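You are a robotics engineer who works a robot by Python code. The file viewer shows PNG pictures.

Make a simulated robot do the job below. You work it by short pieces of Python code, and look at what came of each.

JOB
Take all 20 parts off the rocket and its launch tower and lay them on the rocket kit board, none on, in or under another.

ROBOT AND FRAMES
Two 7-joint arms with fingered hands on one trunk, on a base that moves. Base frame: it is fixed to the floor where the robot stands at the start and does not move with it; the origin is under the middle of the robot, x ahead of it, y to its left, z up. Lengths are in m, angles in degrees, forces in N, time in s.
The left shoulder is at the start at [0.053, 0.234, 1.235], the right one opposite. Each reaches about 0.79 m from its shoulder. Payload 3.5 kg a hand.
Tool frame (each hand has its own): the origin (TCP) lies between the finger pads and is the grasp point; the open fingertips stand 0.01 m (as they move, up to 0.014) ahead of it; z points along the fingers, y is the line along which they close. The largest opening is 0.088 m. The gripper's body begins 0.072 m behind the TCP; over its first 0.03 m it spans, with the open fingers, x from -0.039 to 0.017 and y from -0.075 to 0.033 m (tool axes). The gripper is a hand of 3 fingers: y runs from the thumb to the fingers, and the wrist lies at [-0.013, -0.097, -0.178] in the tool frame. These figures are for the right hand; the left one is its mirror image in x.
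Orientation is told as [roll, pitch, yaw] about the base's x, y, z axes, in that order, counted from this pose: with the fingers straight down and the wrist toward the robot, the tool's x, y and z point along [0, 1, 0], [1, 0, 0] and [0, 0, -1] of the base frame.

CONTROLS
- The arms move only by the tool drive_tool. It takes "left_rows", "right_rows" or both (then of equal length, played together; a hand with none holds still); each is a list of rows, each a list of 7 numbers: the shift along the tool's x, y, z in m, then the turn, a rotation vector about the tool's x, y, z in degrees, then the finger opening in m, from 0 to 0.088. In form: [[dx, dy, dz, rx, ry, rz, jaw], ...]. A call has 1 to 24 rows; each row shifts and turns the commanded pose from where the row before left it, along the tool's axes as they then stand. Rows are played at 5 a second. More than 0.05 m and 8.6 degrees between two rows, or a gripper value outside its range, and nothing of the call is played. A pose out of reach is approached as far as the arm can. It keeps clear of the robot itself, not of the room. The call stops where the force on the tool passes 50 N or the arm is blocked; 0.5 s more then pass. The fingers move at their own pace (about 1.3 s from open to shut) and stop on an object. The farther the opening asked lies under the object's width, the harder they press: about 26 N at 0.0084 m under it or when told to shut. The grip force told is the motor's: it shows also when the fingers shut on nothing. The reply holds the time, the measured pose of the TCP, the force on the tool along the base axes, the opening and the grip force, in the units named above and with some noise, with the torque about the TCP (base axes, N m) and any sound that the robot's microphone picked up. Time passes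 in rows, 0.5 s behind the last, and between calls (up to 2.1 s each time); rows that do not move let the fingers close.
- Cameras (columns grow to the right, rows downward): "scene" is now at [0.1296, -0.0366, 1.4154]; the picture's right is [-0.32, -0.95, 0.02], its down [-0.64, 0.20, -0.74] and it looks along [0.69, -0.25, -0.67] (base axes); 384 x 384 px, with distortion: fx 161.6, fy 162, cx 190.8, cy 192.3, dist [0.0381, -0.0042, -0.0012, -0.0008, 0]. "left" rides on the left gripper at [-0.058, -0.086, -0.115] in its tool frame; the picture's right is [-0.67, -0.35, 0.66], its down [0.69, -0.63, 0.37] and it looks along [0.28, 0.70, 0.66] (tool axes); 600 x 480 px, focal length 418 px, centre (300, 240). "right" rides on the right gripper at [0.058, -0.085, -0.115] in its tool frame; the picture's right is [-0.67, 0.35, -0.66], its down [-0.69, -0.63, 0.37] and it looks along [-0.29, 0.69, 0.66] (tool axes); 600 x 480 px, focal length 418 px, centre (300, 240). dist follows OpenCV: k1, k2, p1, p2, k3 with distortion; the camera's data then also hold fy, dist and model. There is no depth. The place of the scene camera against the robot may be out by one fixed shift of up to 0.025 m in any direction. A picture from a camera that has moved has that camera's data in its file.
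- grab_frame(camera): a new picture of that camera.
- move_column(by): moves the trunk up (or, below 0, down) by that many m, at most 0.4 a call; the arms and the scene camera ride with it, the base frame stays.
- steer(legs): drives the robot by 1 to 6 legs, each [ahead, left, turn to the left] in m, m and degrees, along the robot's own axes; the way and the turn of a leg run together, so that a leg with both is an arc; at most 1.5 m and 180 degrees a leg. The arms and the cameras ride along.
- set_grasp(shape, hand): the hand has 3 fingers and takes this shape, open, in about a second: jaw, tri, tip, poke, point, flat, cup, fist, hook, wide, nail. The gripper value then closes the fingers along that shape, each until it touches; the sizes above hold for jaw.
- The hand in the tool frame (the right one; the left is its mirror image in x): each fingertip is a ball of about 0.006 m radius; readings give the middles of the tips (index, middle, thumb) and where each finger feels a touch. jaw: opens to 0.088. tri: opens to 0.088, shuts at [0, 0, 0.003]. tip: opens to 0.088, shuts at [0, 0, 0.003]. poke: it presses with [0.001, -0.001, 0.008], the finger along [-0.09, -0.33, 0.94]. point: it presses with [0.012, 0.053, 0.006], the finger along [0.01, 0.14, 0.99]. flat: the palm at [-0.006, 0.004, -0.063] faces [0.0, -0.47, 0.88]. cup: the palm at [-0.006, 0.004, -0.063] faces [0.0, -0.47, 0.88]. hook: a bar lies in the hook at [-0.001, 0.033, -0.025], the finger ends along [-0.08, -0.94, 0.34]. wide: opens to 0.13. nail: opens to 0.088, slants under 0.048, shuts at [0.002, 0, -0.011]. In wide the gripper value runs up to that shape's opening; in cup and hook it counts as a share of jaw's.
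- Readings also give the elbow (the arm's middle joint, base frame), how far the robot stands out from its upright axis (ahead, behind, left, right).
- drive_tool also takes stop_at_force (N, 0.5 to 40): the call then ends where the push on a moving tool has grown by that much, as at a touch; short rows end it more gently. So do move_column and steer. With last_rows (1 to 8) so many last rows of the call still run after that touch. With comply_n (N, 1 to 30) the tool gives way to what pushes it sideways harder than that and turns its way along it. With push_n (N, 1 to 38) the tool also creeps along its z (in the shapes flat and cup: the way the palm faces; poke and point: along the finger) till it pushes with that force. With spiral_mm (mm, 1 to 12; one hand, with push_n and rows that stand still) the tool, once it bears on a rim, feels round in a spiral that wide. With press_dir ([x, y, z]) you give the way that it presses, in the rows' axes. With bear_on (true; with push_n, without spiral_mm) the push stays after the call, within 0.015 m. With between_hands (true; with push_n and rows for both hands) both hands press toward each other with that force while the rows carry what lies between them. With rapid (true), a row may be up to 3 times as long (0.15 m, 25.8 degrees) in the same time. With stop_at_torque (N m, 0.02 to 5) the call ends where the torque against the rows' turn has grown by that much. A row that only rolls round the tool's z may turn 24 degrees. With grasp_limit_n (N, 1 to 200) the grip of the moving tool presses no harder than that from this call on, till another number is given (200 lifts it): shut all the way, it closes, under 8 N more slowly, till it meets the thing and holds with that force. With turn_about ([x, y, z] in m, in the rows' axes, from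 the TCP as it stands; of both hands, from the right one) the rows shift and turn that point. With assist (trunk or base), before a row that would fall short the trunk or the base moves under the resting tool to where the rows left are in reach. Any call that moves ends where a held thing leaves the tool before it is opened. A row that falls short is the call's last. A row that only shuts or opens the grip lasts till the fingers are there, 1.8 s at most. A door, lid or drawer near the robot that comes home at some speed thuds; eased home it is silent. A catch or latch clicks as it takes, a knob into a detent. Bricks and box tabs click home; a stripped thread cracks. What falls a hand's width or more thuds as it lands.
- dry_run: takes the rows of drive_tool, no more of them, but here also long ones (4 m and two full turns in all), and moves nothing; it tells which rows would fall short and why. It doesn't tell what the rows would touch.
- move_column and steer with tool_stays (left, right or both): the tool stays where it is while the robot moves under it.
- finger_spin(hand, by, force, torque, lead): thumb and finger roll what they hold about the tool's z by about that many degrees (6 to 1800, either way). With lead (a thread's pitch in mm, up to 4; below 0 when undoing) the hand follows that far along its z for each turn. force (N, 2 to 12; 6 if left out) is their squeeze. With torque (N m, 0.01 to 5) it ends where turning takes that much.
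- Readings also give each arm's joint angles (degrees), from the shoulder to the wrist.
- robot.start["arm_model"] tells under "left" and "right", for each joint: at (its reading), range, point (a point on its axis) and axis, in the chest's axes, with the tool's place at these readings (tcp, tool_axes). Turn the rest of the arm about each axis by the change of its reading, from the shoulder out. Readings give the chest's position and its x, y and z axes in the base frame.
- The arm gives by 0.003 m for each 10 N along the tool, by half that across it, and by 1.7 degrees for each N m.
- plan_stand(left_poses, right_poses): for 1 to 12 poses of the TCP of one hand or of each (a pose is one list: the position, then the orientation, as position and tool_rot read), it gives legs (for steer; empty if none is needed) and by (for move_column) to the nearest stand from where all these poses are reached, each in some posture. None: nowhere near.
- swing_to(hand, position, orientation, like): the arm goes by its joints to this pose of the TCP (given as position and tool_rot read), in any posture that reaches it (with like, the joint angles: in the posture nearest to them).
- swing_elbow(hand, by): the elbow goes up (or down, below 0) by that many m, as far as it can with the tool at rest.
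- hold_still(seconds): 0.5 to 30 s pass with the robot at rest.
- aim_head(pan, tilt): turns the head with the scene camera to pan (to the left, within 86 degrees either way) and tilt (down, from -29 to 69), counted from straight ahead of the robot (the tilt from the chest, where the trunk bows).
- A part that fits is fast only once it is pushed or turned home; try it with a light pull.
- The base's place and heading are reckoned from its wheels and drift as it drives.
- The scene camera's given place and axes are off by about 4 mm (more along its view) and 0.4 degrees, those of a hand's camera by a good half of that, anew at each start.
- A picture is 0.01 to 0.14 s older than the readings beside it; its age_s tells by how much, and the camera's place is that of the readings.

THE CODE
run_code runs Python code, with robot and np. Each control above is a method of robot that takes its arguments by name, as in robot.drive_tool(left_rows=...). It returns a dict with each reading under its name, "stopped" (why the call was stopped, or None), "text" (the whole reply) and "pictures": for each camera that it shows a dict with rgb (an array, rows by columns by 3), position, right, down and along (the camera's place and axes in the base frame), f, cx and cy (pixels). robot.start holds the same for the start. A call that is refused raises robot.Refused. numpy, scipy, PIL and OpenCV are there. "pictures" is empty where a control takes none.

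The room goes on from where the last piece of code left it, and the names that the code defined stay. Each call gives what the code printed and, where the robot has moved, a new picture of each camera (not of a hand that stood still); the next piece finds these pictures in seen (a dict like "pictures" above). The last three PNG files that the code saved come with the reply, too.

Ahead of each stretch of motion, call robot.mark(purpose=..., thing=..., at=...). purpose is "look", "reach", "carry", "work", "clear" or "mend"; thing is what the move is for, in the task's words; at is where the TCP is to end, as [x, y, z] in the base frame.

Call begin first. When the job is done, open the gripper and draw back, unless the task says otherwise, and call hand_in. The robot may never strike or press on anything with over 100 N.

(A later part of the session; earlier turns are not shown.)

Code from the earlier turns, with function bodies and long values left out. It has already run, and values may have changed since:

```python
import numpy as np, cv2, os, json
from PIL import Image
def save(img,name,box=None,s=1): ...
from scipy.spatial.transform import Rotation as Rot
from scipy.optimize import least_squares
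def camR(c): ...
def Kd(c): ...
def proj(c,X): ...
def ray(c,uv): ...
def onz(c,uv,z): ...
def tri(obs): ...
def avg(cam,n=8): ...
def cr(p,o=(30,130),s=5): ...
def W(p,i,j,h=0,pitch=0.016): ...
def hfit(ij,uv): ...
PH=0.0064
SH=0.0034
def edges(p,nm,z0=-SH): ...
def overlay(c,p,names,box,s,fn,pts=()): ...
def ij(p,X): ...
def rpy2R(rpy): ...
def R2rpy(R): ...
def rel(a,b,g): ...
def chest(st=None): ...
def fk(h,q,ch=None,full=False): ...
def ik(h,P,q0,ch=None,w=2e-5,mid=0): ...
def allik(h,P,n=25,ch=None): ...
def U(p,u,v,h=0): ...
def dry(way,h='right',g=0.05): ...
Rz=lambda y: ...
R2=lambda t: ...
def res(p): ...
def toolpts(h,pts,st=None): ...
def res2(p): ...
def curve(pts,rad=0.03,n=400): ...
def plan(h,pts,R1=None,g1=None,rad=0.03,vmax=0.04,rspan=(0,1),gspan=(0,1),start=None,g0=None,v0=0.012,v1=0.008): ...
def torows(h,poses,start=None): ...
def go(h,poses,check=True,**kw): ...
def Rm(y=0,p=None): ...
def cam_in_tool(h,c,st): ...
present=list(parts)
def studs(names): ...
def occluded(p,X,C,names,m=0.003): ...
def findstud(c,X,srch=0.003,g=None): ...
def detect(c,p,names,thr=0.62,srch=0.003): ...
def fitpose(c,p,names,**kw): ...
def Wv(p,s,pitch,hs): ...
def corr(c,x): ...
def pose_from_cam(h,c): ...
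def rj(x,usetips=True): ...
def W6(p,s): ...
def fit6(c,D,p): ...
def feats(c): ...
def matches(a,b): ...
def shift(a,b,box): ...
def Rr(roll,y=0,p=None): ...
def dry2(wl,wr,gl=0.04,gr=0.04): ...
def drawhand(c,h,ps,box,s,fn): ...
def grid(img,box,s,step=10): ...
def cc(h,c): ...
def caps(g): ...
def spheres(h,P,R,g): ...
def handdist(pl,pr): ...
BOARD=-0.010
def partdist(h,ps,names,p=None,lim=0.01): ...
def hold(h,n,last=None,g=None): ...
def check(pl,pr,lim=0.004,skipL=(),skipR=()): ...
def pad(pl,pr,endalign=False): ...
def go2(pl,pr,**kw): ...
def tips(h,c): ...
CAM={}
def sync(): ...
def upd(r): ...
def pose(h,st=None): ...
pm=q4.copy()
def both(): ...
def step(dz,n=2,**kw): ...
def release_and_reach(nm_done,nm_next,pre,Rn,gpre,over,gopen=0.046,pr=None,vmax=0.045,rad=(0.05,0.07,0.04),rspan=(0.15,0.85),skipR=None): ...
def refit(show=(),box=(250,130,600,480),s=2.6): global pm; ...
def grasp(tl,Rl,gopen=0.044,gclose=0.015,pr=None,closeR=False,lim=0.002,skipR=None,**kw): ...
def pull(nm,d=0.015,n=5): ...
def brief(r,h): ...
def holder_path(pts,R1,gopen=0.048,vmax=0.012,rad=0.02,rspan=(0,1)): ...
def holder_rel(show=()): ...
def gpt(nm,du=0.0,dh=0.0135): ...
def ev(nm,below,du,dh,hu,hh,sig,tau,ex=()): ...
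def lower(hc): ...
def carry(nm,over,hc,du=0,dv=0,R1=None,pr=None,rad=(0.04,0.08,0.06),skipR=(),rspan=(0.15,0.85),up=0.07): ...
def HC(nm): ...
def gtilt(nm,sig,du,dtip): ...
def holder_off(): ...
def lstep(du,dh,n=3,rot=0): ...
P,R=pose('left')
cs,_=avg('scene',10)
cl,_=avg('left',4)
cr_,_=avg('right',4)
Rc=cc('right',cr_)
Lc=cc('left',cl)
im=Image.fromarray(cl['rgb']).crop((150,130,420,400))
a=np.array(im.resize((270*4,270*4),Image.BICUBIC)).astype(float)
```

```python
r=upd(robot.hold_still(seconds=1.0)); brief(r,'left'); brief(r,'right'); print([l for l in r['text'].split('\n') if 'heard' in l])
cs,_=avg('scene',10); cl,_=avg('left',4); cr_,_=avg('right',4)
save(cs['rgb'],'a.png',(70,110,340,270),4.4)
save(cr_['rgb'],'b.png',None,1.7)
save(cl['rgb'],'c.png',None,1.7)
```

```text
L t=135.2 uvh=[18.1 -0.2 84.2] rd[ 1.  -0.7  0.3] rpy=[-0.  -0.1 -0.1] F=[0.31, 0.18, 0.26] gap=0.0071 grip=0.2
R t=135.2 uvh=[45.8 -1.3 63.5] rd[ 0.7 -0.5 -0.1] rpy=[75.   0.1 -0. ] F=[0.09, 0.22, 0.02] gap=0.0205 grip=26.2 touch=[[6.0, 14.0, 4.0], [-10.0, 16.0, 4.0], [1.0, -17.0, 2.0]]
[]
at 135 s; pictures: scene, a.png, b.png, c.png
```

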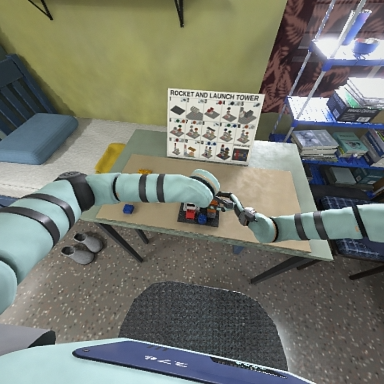

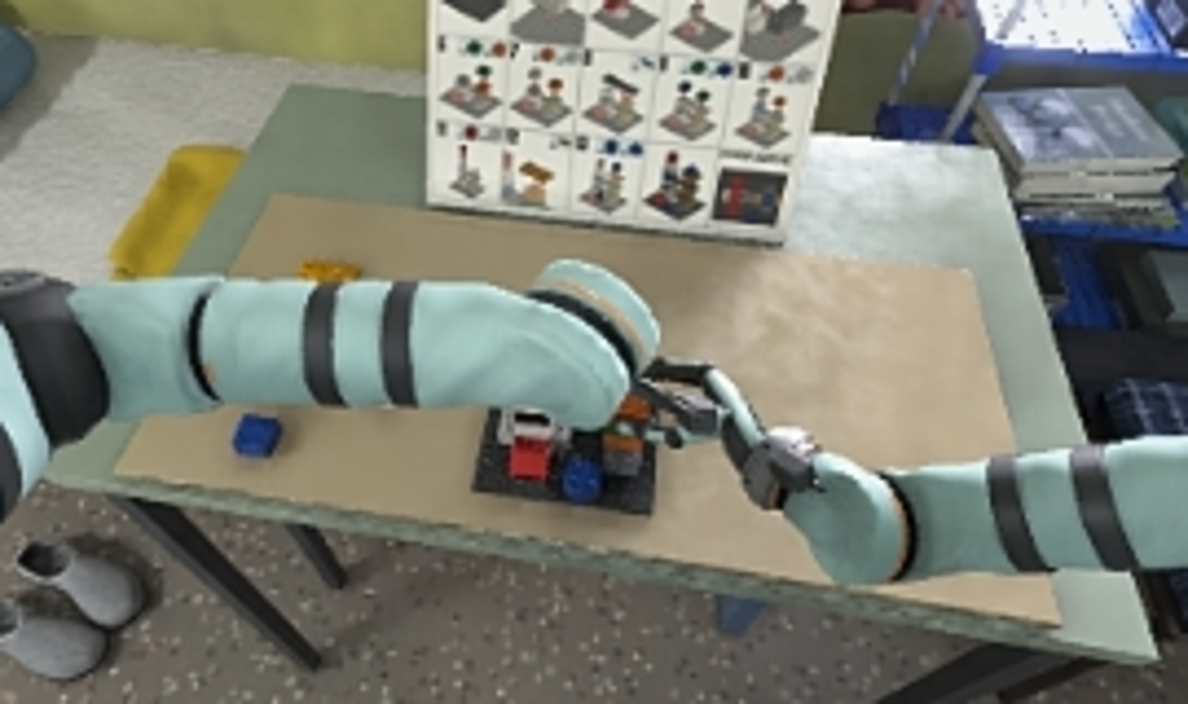

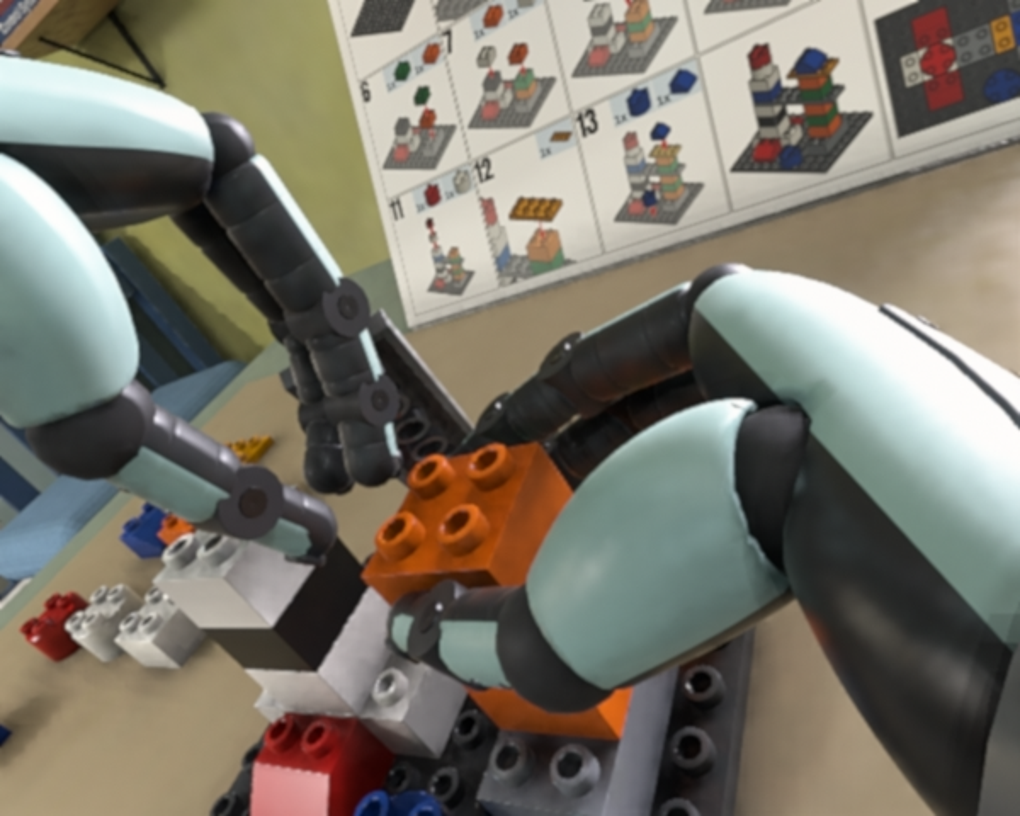

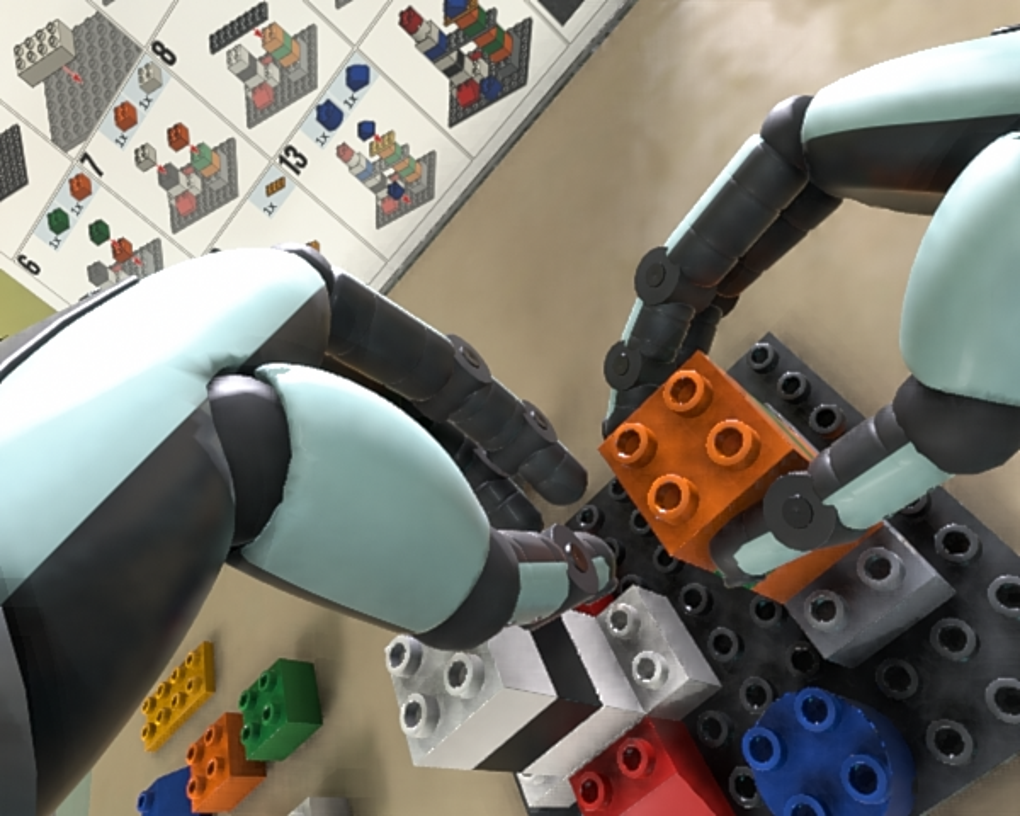

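```python
cr_,_=avg('right',16); Rc=cc('right',cr_); Lc=cc('left',cl)
im=Image.fromarray(cr_['rgb']).crop((150,170,300,300)); a=np.array(im.resize((150*8,130*8),Image.BICUBIC)).astype(float); Image.fromarray((255*np.clip(a/200,0,1)**0.55).astype(np.uint8)).save('a.png')
```

```text
at 135 s; pictures: a.png
```

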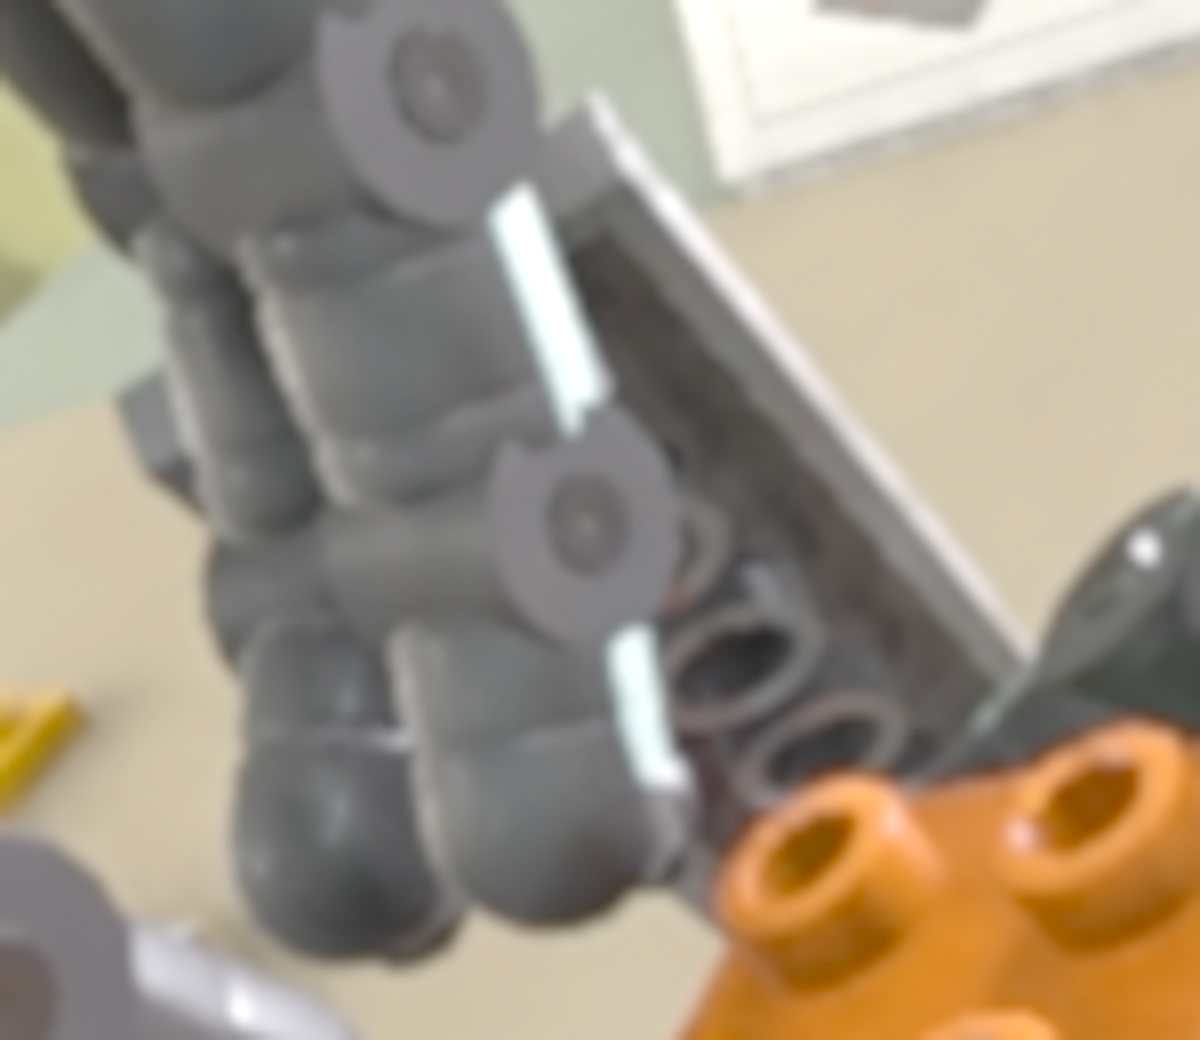

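```python
# plate coords: s along the length from the top end, w across (+ = right in picture), t = 0 underside, +6.4 stud side
def PX(x,s,w,t): return x[:3]+Rot.from_rotvec(x[3:6]).as_matrix()@np.array([s,w,t])
def U2(p): return cr(p,(150,170),8)
def linedist(c,A,B,uv):
    a,b=proj(c,A)[0],proj(c,B)[0]; d=(b-a)/np.linalg.norm(b-a); return d[0]*(uv[1]-a[1])-d[1]*(uv[0]-a[0])
best=None
for k0 in (16,32,48):
    def rs(x):
        o=[proj(Rc,PX(x,0,.0159,sg*.0064))[0]-U2((594,92)),proj(Rc,PX(x,0,.0159,0))[0]-U2((624,178)),proj(Rc,PX(x,0,-.0159,sg*.0064))[0]-U2((116,398)),proj(Rc,PX(x,0,-.0159,0))[0]-U2((146,470))]
        for n,uv in enumerate([(638,565),(735,668),(822,752)]): o.append((proj(Rc,PX(x,(k0+16*n)/1000,0,0))[0]-U2(uv))*(0.3 if n==0 else 1))
        o.append([linedist(Rc,PX(x,0,.0159,0),PX(x,.128,.0159,0),U2((1020,668))),linedist(Rc,PX(x,0,.0159,sg*.0064),PX(x,.128,.0159,sg*.0064),U2((1036,650))),linedist(Rc,PX(x,0,-.0159,0),PX(x,.128,-.0159,0),U2((690,905)))])
        return np.concatenate(o)
    sv=U(pm,-0.4,0.42,-0.82)-pm[:3]; wv=U(pm,.72,.69,0)-pm[:3]; sv/=np.linalg.norm(sv); wv-=sv*(sv@wv); wv/=np.linalg.norm(wv); tv=np.cross(sv,wv); sg=1 if tv[2]>0 else -1
    f=least_squares(rs,np.r_[U(pm,.012,.035,.1),Rot.from_matrix(np.stack([sv,wv,tv],1)).as_rotvec()],x_scale=[1e-3]*3+[1e-2]*3)
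    print(k0,round(f.cost,1),[(ij(pm,PX(f.x,s,w,0))*1000).round(0).tolist() for s in(0,.128) for w in(-.016,.016)])
    if best is None or f.cost<best[0]: best=(f.cost,f.x)
xp=best[1]
def drawbox(c,x,box,s,fn,sg=1):
    im=Image.fromarray(c['rgb']).crop(box); im=np.array(im.resize((int(im.width*s),int(im.height*s)),Image.BICUBIC))
    T=lambda X:tuple(np.round(((proj(c,X)[0]+.5-box[:2])*s-.5)*16).astype(int))
    lo=(0,-.016,0);hi=(.128,.016,sg*.0064)
    for a in range(8):
        for k in range(3):
            if not a>>k&1:
                A=[hi[j] if a>>j&1 else lo[j] for j in range(3)]; B=list(A); B[k]=hi[k]; cv2.line(im,T(PX(x,*A)),T(PX(x,*B)),(0,255,255),1,cv2.LINE_AA,4)
    Image.fromarray(im).save(fn)
drawbox(Rc,xp,(100,130,400,400),3.5,'a.png',sg); drawbox(Lc,xp,(130,130,430,400),3.5,'b.png',sg)
```

```text
16 55.0 [[-9.0, 26.0, 96.0], [18.0, 43.0, 97.0], [-28.0, 64.0, -25.0], [-1.0, 81.0, -24.0]]
32 2.2 [[-11.0, 28.0, 95.0], [14.0, 47.0, 95.0], [-53.0, 82.0, -13.0], [-28.0, 102.0, -13.0]]
48 14.0 [[-10.0, 27.0, 95.0], [14.0, 47.0, 95.0], [-64.0, 90.0, -2.0], [-40.0, 110.0, -3.0]]
at 135 s; pictures: a.png, b.png
```

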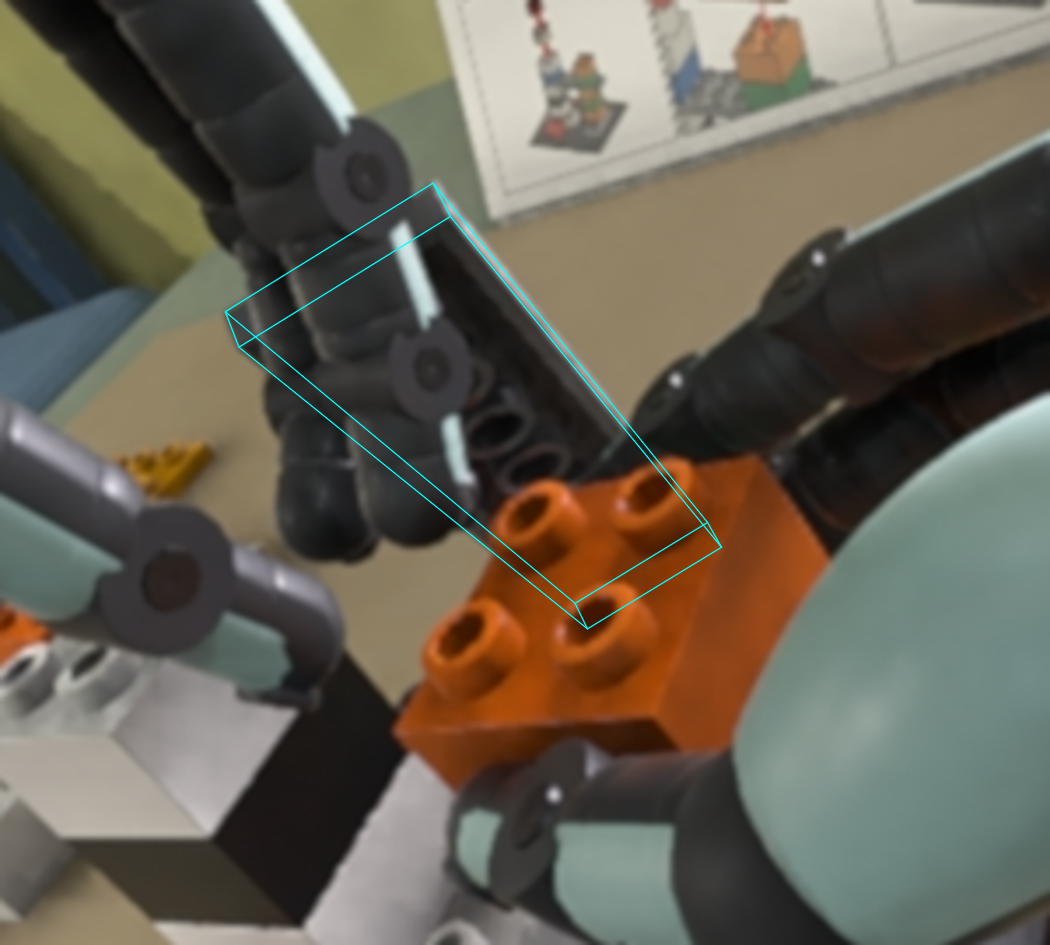

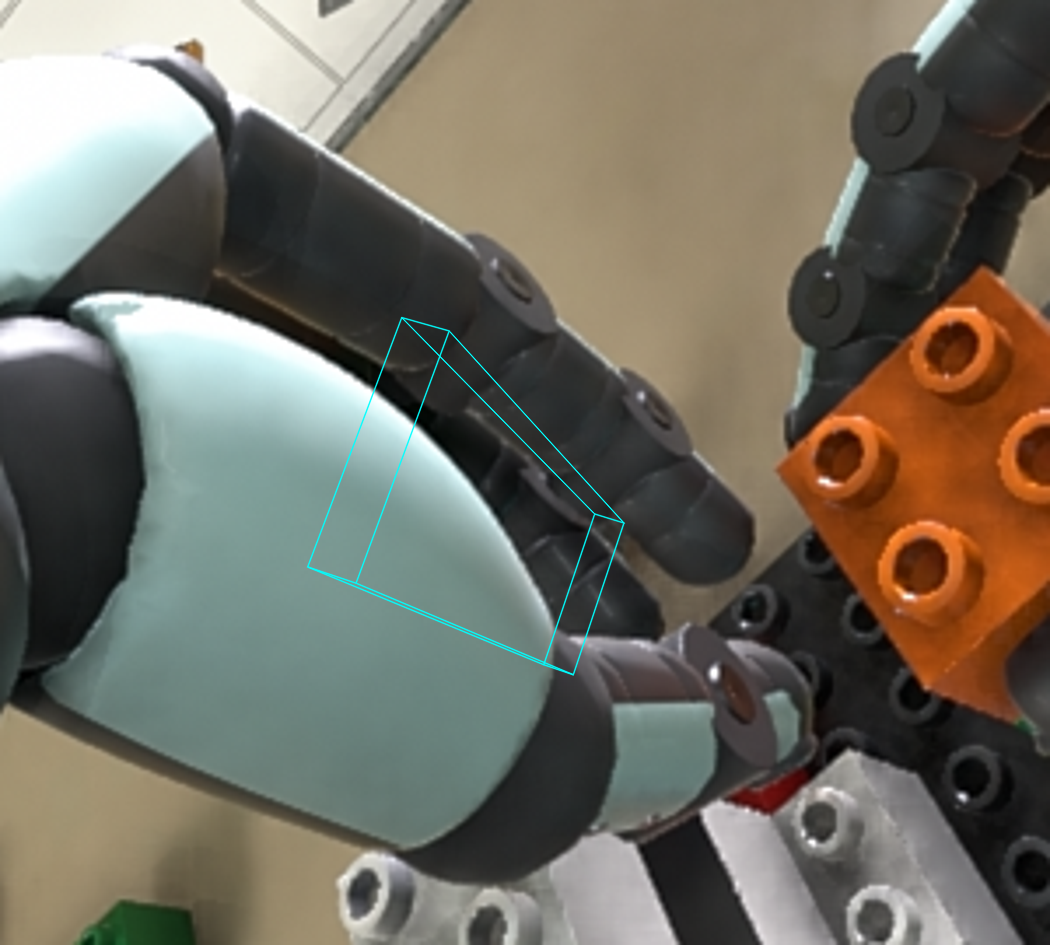

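```python
P,R=pose('left'); t=P+(U(pm,0.001,-0.008,0.002)-pm[:3])
robot.mark(purpose='mend',thing='grey plate: ease the fingers away from it',at=list(t))
r=go('left',plan('left',[t],vmax=0.002))
c2,_=avg('right',6); drawbox(cc('right',c2),xp,(100,130,400,400),3.5,'a.png',sg)
c3,_=avg('left',4); drawbox(cc('left',c3),xp,(130,130,430,400),3.5,'b.png',sg)
```

```text
L t=136.5 uvh=[18.3 -7.7 86.2] rd[ 2.  -1.6 -1.3] rpy=[-0.1 -0.2 -0.2] F=[0.5, -0.4, -0.3] gap=0.0071 grip=0.1
at 137 s; pictures: scene, left, a.png, b.png
```

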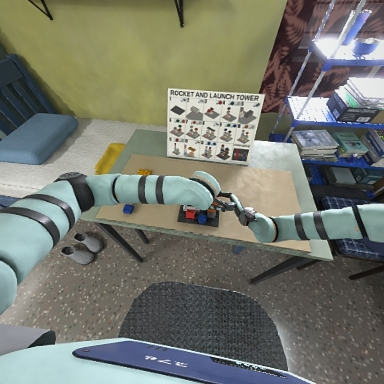

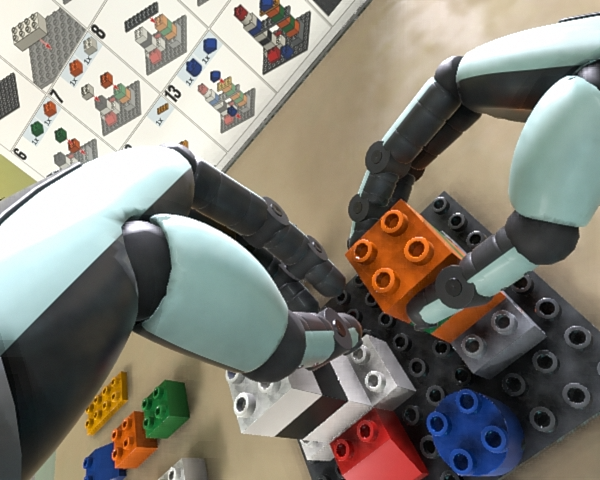

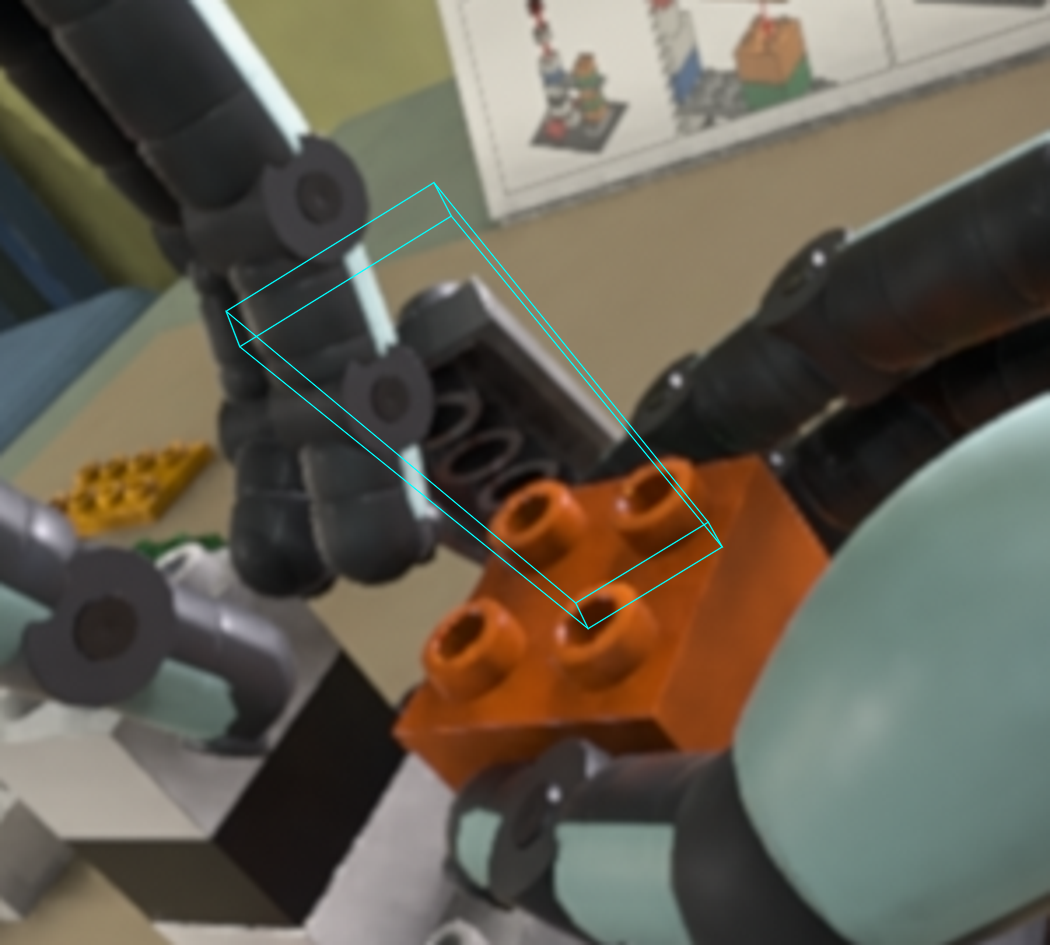

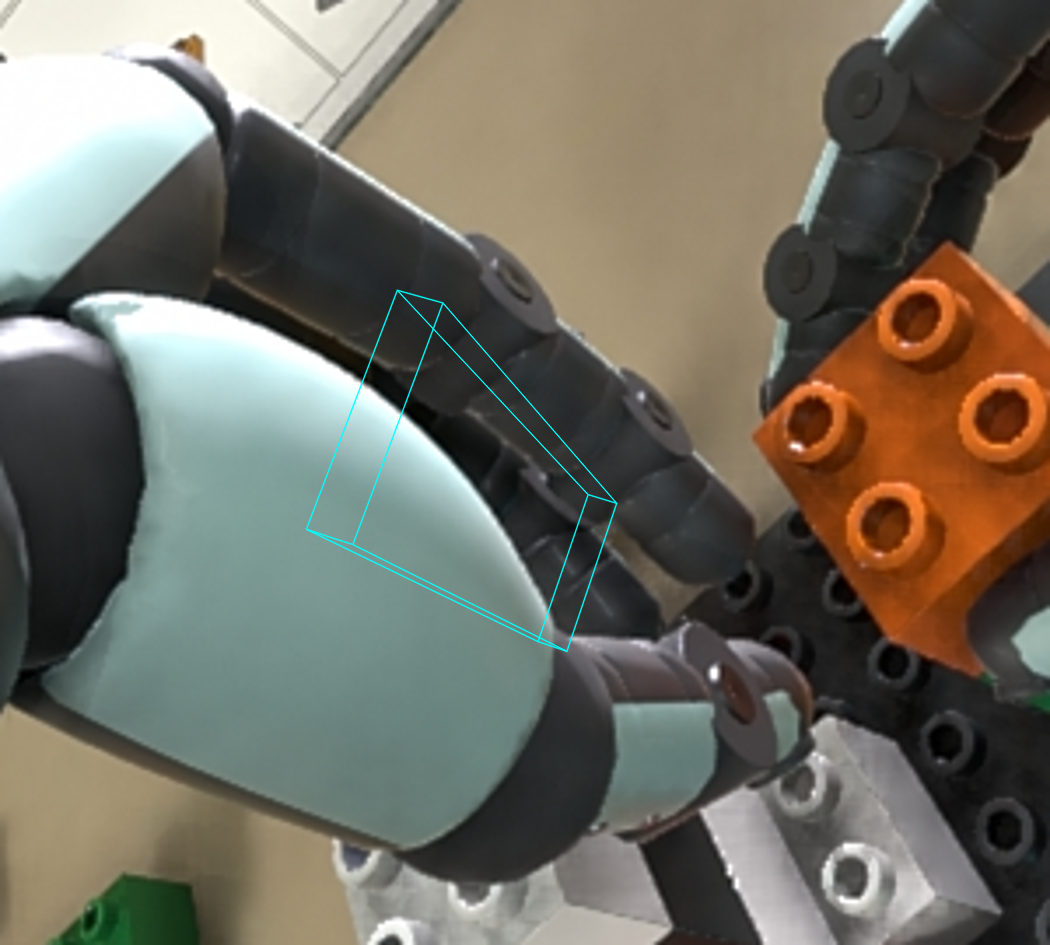

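```python
c2,_=avg('right',16); Rc=cc('right',c2)
im=Image.fromarray(c2['rgb']).crop((150,170,300,300)); a=np.array(im.resize((150*8,130*8),Image.BICUBIC)).astype(float); Image.fromarray((255*np.clip(a/200,0,1)**0.55).astype(np.uint8)).save('a.png')
D=detect(Rc,pm,present,thr=0.5,srch=0.006); x,e=fit6(Rc,D,pm); print(len(D),(ij(pm,x[:3])*1000).round(1),np.degrees(x[3:]),e); both()
```

```text
12 [ 0.3 -1.7  1.7] [-15.7648   1.3751   0.2012] 0.3604423921799764
left cam [18.3 -7.7 86.2] read [20.3 -9.3 84.9]
right cam [45.7 -1.4 63.5] read [46.5 -1.8 63.4]
at 137 s; pictures: a.png
```

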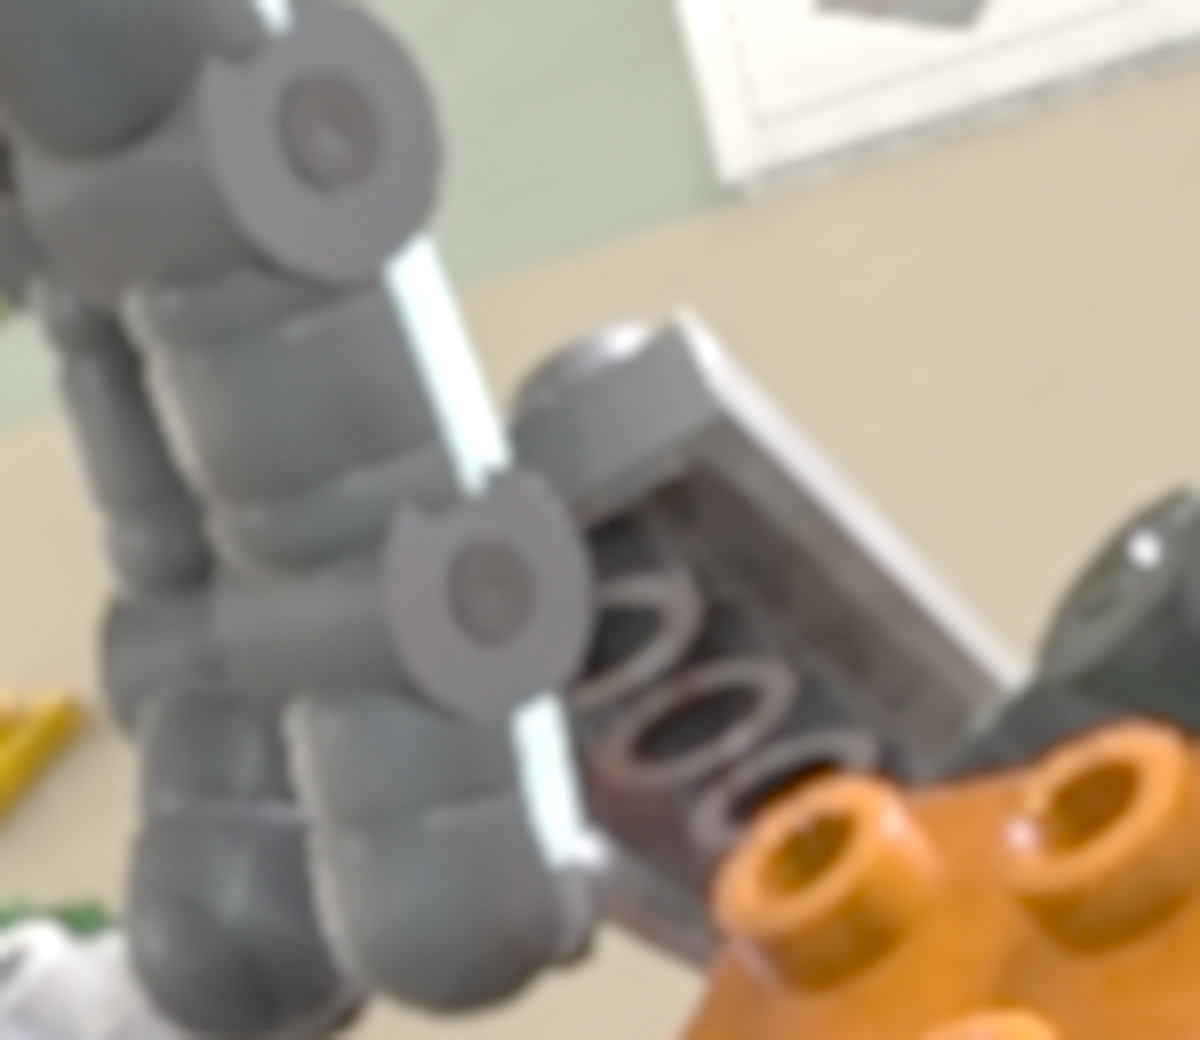

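```python
for k0 in (16,32,48):
    def rs(x):
        o=[proj(Rc,PX(x,0,.0159,sg*.0064))[0]-U2((683,312)),proj(Rc,PX(x,0,.0159,0))[0]-U2((722,415))]
        for n,uv in enumerate([(595,640),(700,722),(787,795)]): o.append((proj(Rc,PX(x,(k0+16*n)/1000,0,0))[0]-U2(uv))*(1 if n==1 else .4))
        o.append([linedist(Rc,PX(x,0,.0159,0),PX(x,.128,.0159,0),U2((1005,700))),linedist(Rc,PX(x,0,.0159,sg*.0064),PX(x,.128,.0159,sg*.0064),U2((1030,680))),linedist(Rc,PX(x,0,-.0159,0),PX(x,.128,-.0159,0),U2((640,942))),
          linedist(Rc,PX(x,0,-.0159,0),PX(x,0,.0159,0),U2((590,528))),linedist(Rc,PX(x,0,-.0159,sg*.0064),PX(x,0,.0159,sg*.0064),U2((520,445)))*.5]+[(ij(pm,PX(x,.128,w,0))[2]-BOARD)*500 for w in(-.016,.016)])
        return np.concatenate(o)
    f=least_squares(rs,xp,x_scale=[1e-3]*3+[1e-2]*3)
    print(k0,round(f.cost,1),[(ij(pm,PX(f.x,s,w,0))*1000).round(0).tolist() for s in(0,.128) for w in(-.016,.016)])
    if k0==32: xp2=f.x
drawbox(Rc,xp2,(100,130,400,400),3.5,'a.png',sg)
print([(ij(pm,x)*1000).round(0) for x in tips('left',CAM['left'])],[(ij(pm,x)*1000).round(0) for x in tips('right',CAM['right'])])
```

```text
16 6.4 [[-4.0, 16.0, 83.0], [21.0, 37.0, 84.0], [-57.0, 85.0, -11.0], [-32.0, 105.0, -10.0]]
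32 35.2 [[-11.0, 23.0, 81.0], [13.0, 44.0, 81.0], [-71.0, 94.0, -7.0], [-47.0, 115.0, -6.0]]
48 88.0 [[-17.0, 28.0, 77.0], [7.0, 50.0, 78.0], [-82.0, 102.0, -5.0], [-59.0, 123.0, -4.0]]
[array([23.,  2., 82.]), array([ 9.,  2., 83.]), array([ 17., -19.,  84.])] [array([41., 16., 68.]), array([44., 17., 53.]), array([ 43., -21.,  62.])]
at 137 s; pictures: a.png
```

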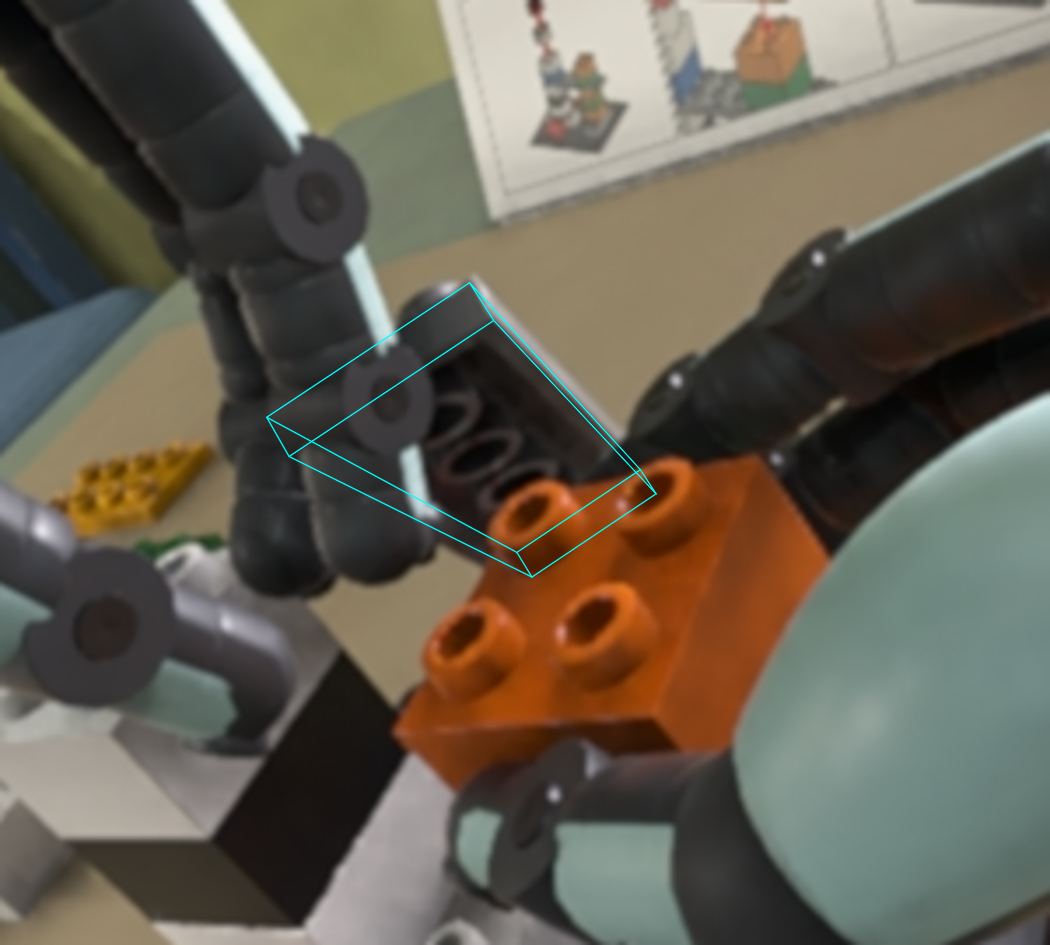

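```python
P,R=pose('left'); d=lambda u,v,h:U(pm,u,v,h)-pm[:3]
robot.mark(purpose='mend',thing='grey plate: let it settle against the tower',at=list(P+d(-0.006,-0.012,-0.016)))
pl=plan('left',[P+d(-0.005,-0.003,-0.008),P+d(-0.006,-0.012,-0.016)],vmax=0.002,rad=0.005)
print(len(pl),partdist('left',(pl[-1][0],pl[-1][1],0.007),present),handdist((pl[-1][0],pl[-1][1],0.007),(*pose('right'),0.03)))
r=go('left',pl)
c2,_=avg('right',6); save(c2['rgb'],'a.png',(80,130,400,420),3.3)
```

```text
11 {'orange3': ('fing', 7.8)} {'Lfing-Rthumb': 15.1, 'Lthumb-Rthumb': 17.6}
L t=139.0 uvh=[ 12.5 -20.8  69.4] rd[0.1 0.1 1.7] rpy=[ 0.1 -0.1 -0.2] F=[0.7, 0.2, -0.2] gap=0.0071 grip=0.1
at 139 s; pictures: scene, left, a.png
```

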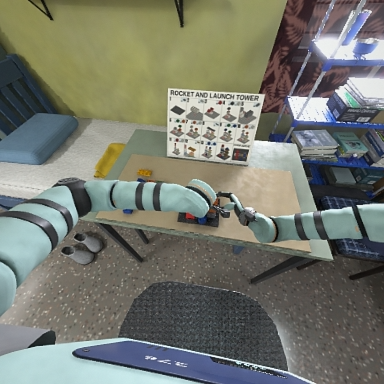

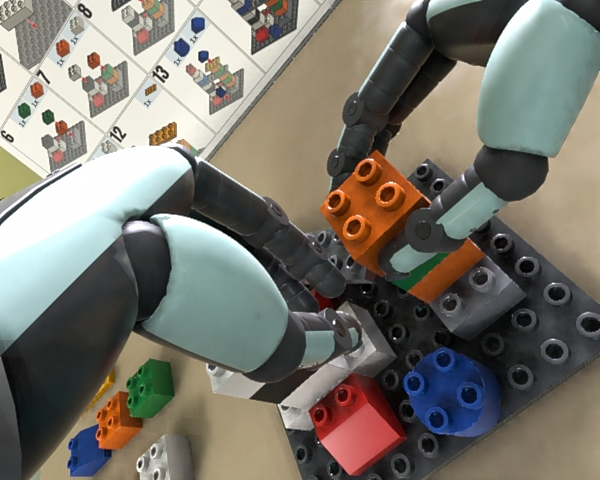

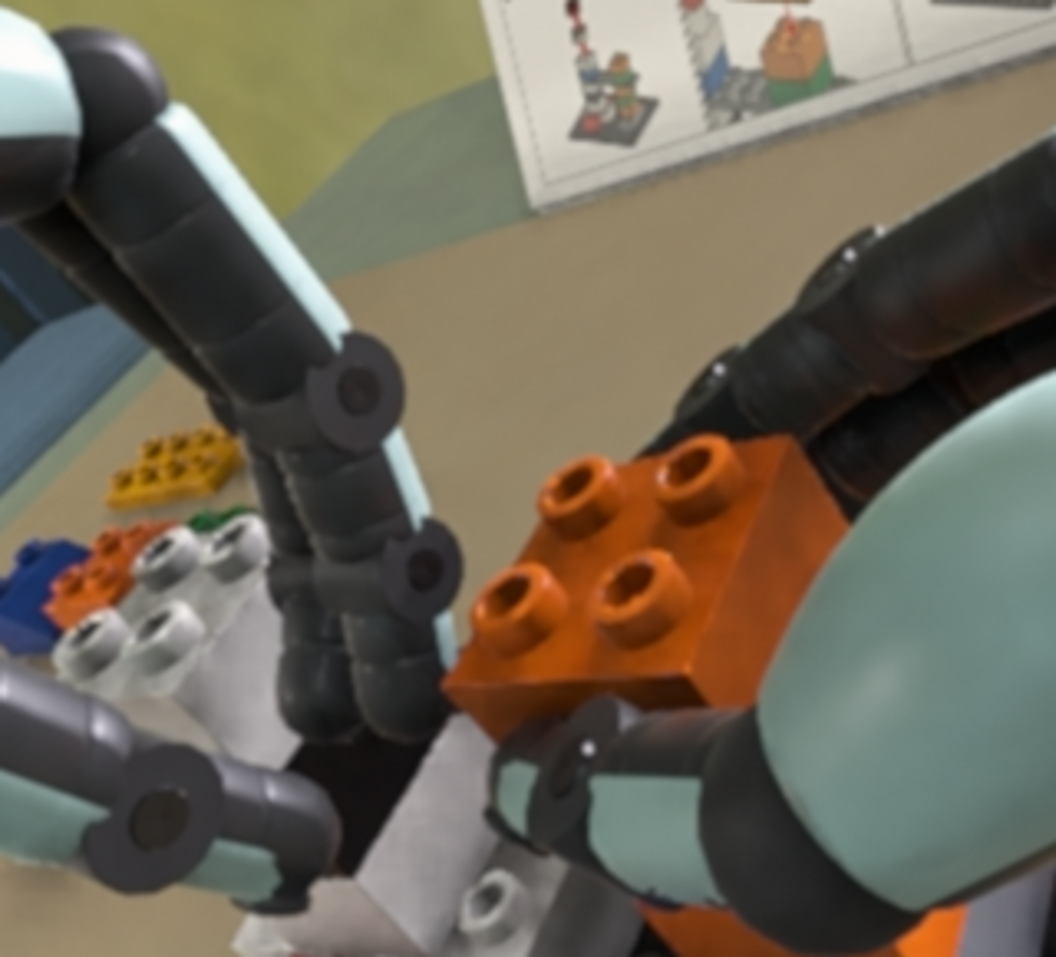

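```python
cl,_=avg('left',6); Lc=cc('left',cl)
im=Image.fromarray(cl['rgb']).crop((280,200,400,320)); a=np.array(im.resize((960,960),Image.BICUBIC)).astype(float); Image.fromarray((255*np.clip(a/220,0,1)**0.65).astype(np.uint8)).save('a.png')
for uv in [(310,236),(324,238),(338,252),(349,263),(365,277)]: print(uv,[(ij(pm,onz(Lc,uv,pm[2]+h))*1000).round(0) for h in (0.005,0.02)])
```

```text
(310, 236) [array([-3., 77.,  5.]), array([ 3., 61., 20.])]
(324, 238) [array([ 5., 67.,  5.]), array([10., 52., 20.])]
(338, 252) [array([ 7., 51.,  5.]), array([12., 37., 20.])]
(349, 263) [array([ 9., 39.,  5.]), array([14., 27., 20.])]
(365, 277) [array([12., 24.,  5.]), array([17., 13., 20.])]
at 139 s; pictures: a.png
```

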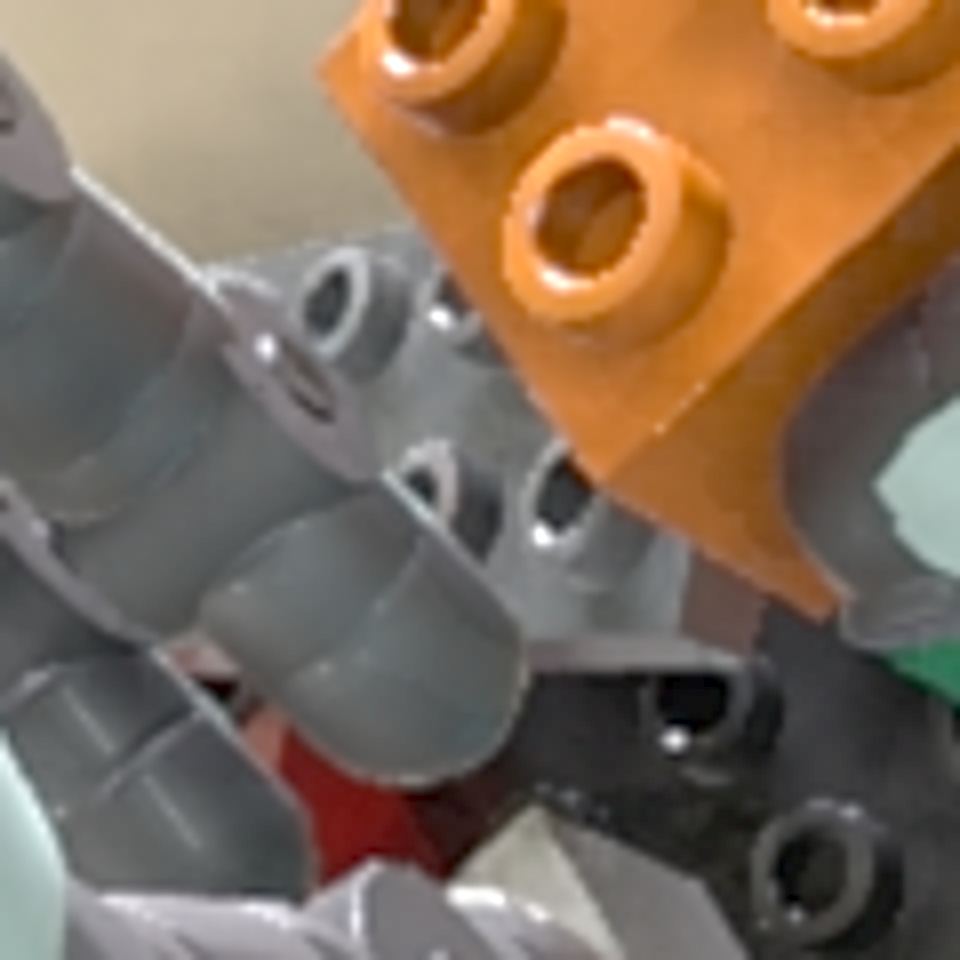

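```python
P,R=pose('left'); pre=U(pm,-0.022,0.075,0.062)
robot.mark(purpose='mend',thing='grey plate: pick it up again',at=list(U(pm,-0.025,0.075,0.008)))
pl=plan('left',[U(pm,0.011,-0.015,0.108),U(pm,-0.015,0.07,0.108),pre],Rr(0,-50),0.052,rad=0.03,vmax=0.02,rspan=(0.2,0.85),gspan=(0.3,0.8))
a,b=pad(pl,[]); bad=check(a[3:],b[3:],skipR=present); print(len(pl),bad); assert not bad
r=go('left',pl)
cl,_=avg('left',6); Lc=cc('left',cl); save(cl['rgb'],'a.png',(270,180,600,480),3.2)
```

```text
11 []
L t=141.6 uvh=[-22.   76.8  65.5] rd[ 0.4 -2.  -2. ] rpy=[  0.   -0.1 -50. ] F=[-0.4, 0.2, -0.2] gap=0.0517 grip=0.1 heard: click
at 142 s; pictures: scene, left, a.png
```

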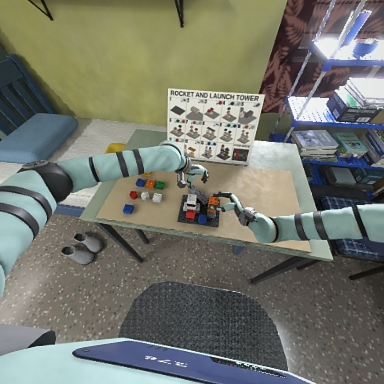

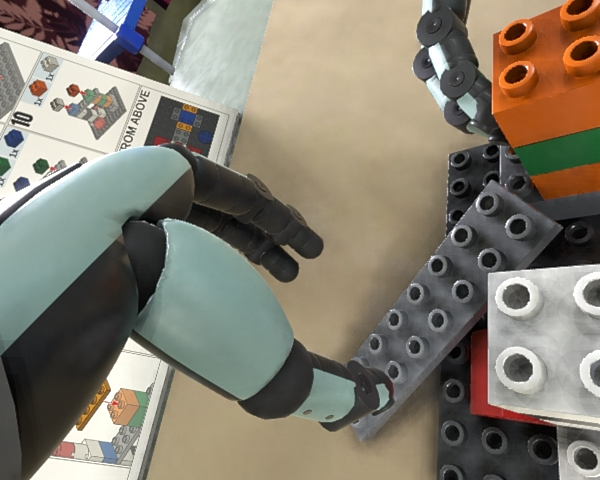

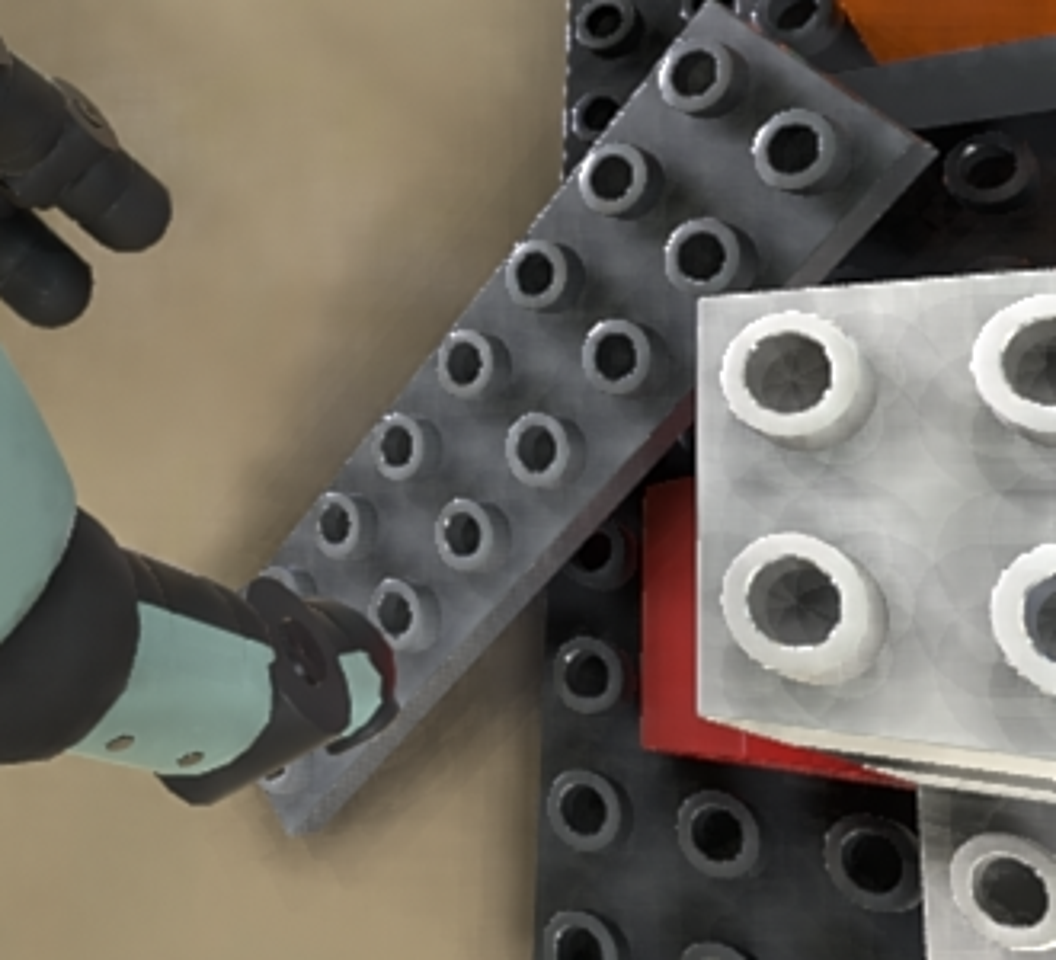

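```python
far=[(700,75),(617,180),(537,272),(465,362),(398,447),(337,521)]; near=[(795,149),(702,255),(616,356),(538,448),(463,535),(396,611)]
ob=[((.008+.016*k,.008),cr(uv,(270,180),3.2)) for k,uv in enumerate(far)]+[((.008+.016*k,-.008),cr(uv,(270,180),3.2)) for k,uv in enumerate(near)]
sv=d(-.6,.78,-.2); wv=d(.78,.6,0); sv/=np.linalg.norm(sv); wv-=sv*(sv@wv); wv/=np.linalg.norm(wv)
f=least_squares(lambda x:np.concatenate([proj(Lc,PX(x,s,w,sg*(PH+SH)))[0]-uv for (s,w),uv in ob]),np.r_[U(pm,.03,.015,.02),Rot.from_matrix(np.stack([sv,wv,np.cross(sv,wv)],1)).as_rotvec()],x_scale=[1e-3]*3+[1e-2]*3)
xg=f.x; print(np.abs(f.fun).max(),[(ij(pm,PX(xg,s,w,0))*1000).round(1).tolist() for s in(0,.128) for w in(-.016,.016)])
Mg=Rot.from_rotvec(xg[3:]).as_matrix(); ax=ij(pm,pm[:3]+Mg[:,0]); aw=ij(pm,pm[:3]+Mg[:,1]); print(ax,aw,np.degrees(np.arctan2(aw[0],aw[1])))
D=detect(Lc,pm,present,srch=0.005); x,e=fit6(Lc,D,pm); print(len(D),(ij(pm,x[:3])*1000).round(1),np.degrees(x[3:]),e)
nrm=sg*Mg[:,2]
for s in (0.064,0.07,0.076,0.084):
  for Rl in (np.stack([np.cross(Mg[:,1],-nrm),Mg[:,1],-nrm],1),):
    tl=PX(xg,s,0,sg*0.0032)+nrm*0.0035
    print(s,(ij(pm,tl)*1000).round(1),R2rpy(Rl).round(1),partdist('left',(tl,Rl,0.044),present),handdist((tl,Rl,0.044),(*pose('right'),0.03)))
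```

```text
0.6677867307896008 [[18.0, 9.3, 21.1], [41.7, 30.8, 20.6], [-66.2, 100.9, -8.7], [-42.6, 122.5, -9.2]]
[-0.6583  0.7159 -0.2328] [ 0.7383  0.6744 -0.0136] 47.58851964915417
9 [ 0.2 -0.   2.8] [-15.5279  -0.6505  -0.0331] 0.3980970391405094
0.064 [-13.3  67.1  12.5] [-13.5   0.8 -63.4] {'red slope back': ('thumb', -7.5), 'base': ('thumb', 3.4)} {}
0.07 [-17.2  71.4  11.1] [-13.5   0.8 -63.4] {'red slope back': ('thumb', -3.8), 'base': ('thumb', 2.0), 'board': ('fing', 8.9)} {}
0.076 [-21.2  75.7   9.7] [-13.5   0.8 -63.4] {'red slope back': ('thumb', 0.1), 'base': ('thumb', 0.6), 'board': ('fing', 7.5)} {}
0.084 [-26.4  81.4   7.8] [-13.5   0.8 -63.4] {'red slope back': ('thumb', 5.9), 'base': ('thumb', -1.1), 'board': ('fing', 5.6)} {}
at 142 s; pictures: none, as the robot has not moved
```

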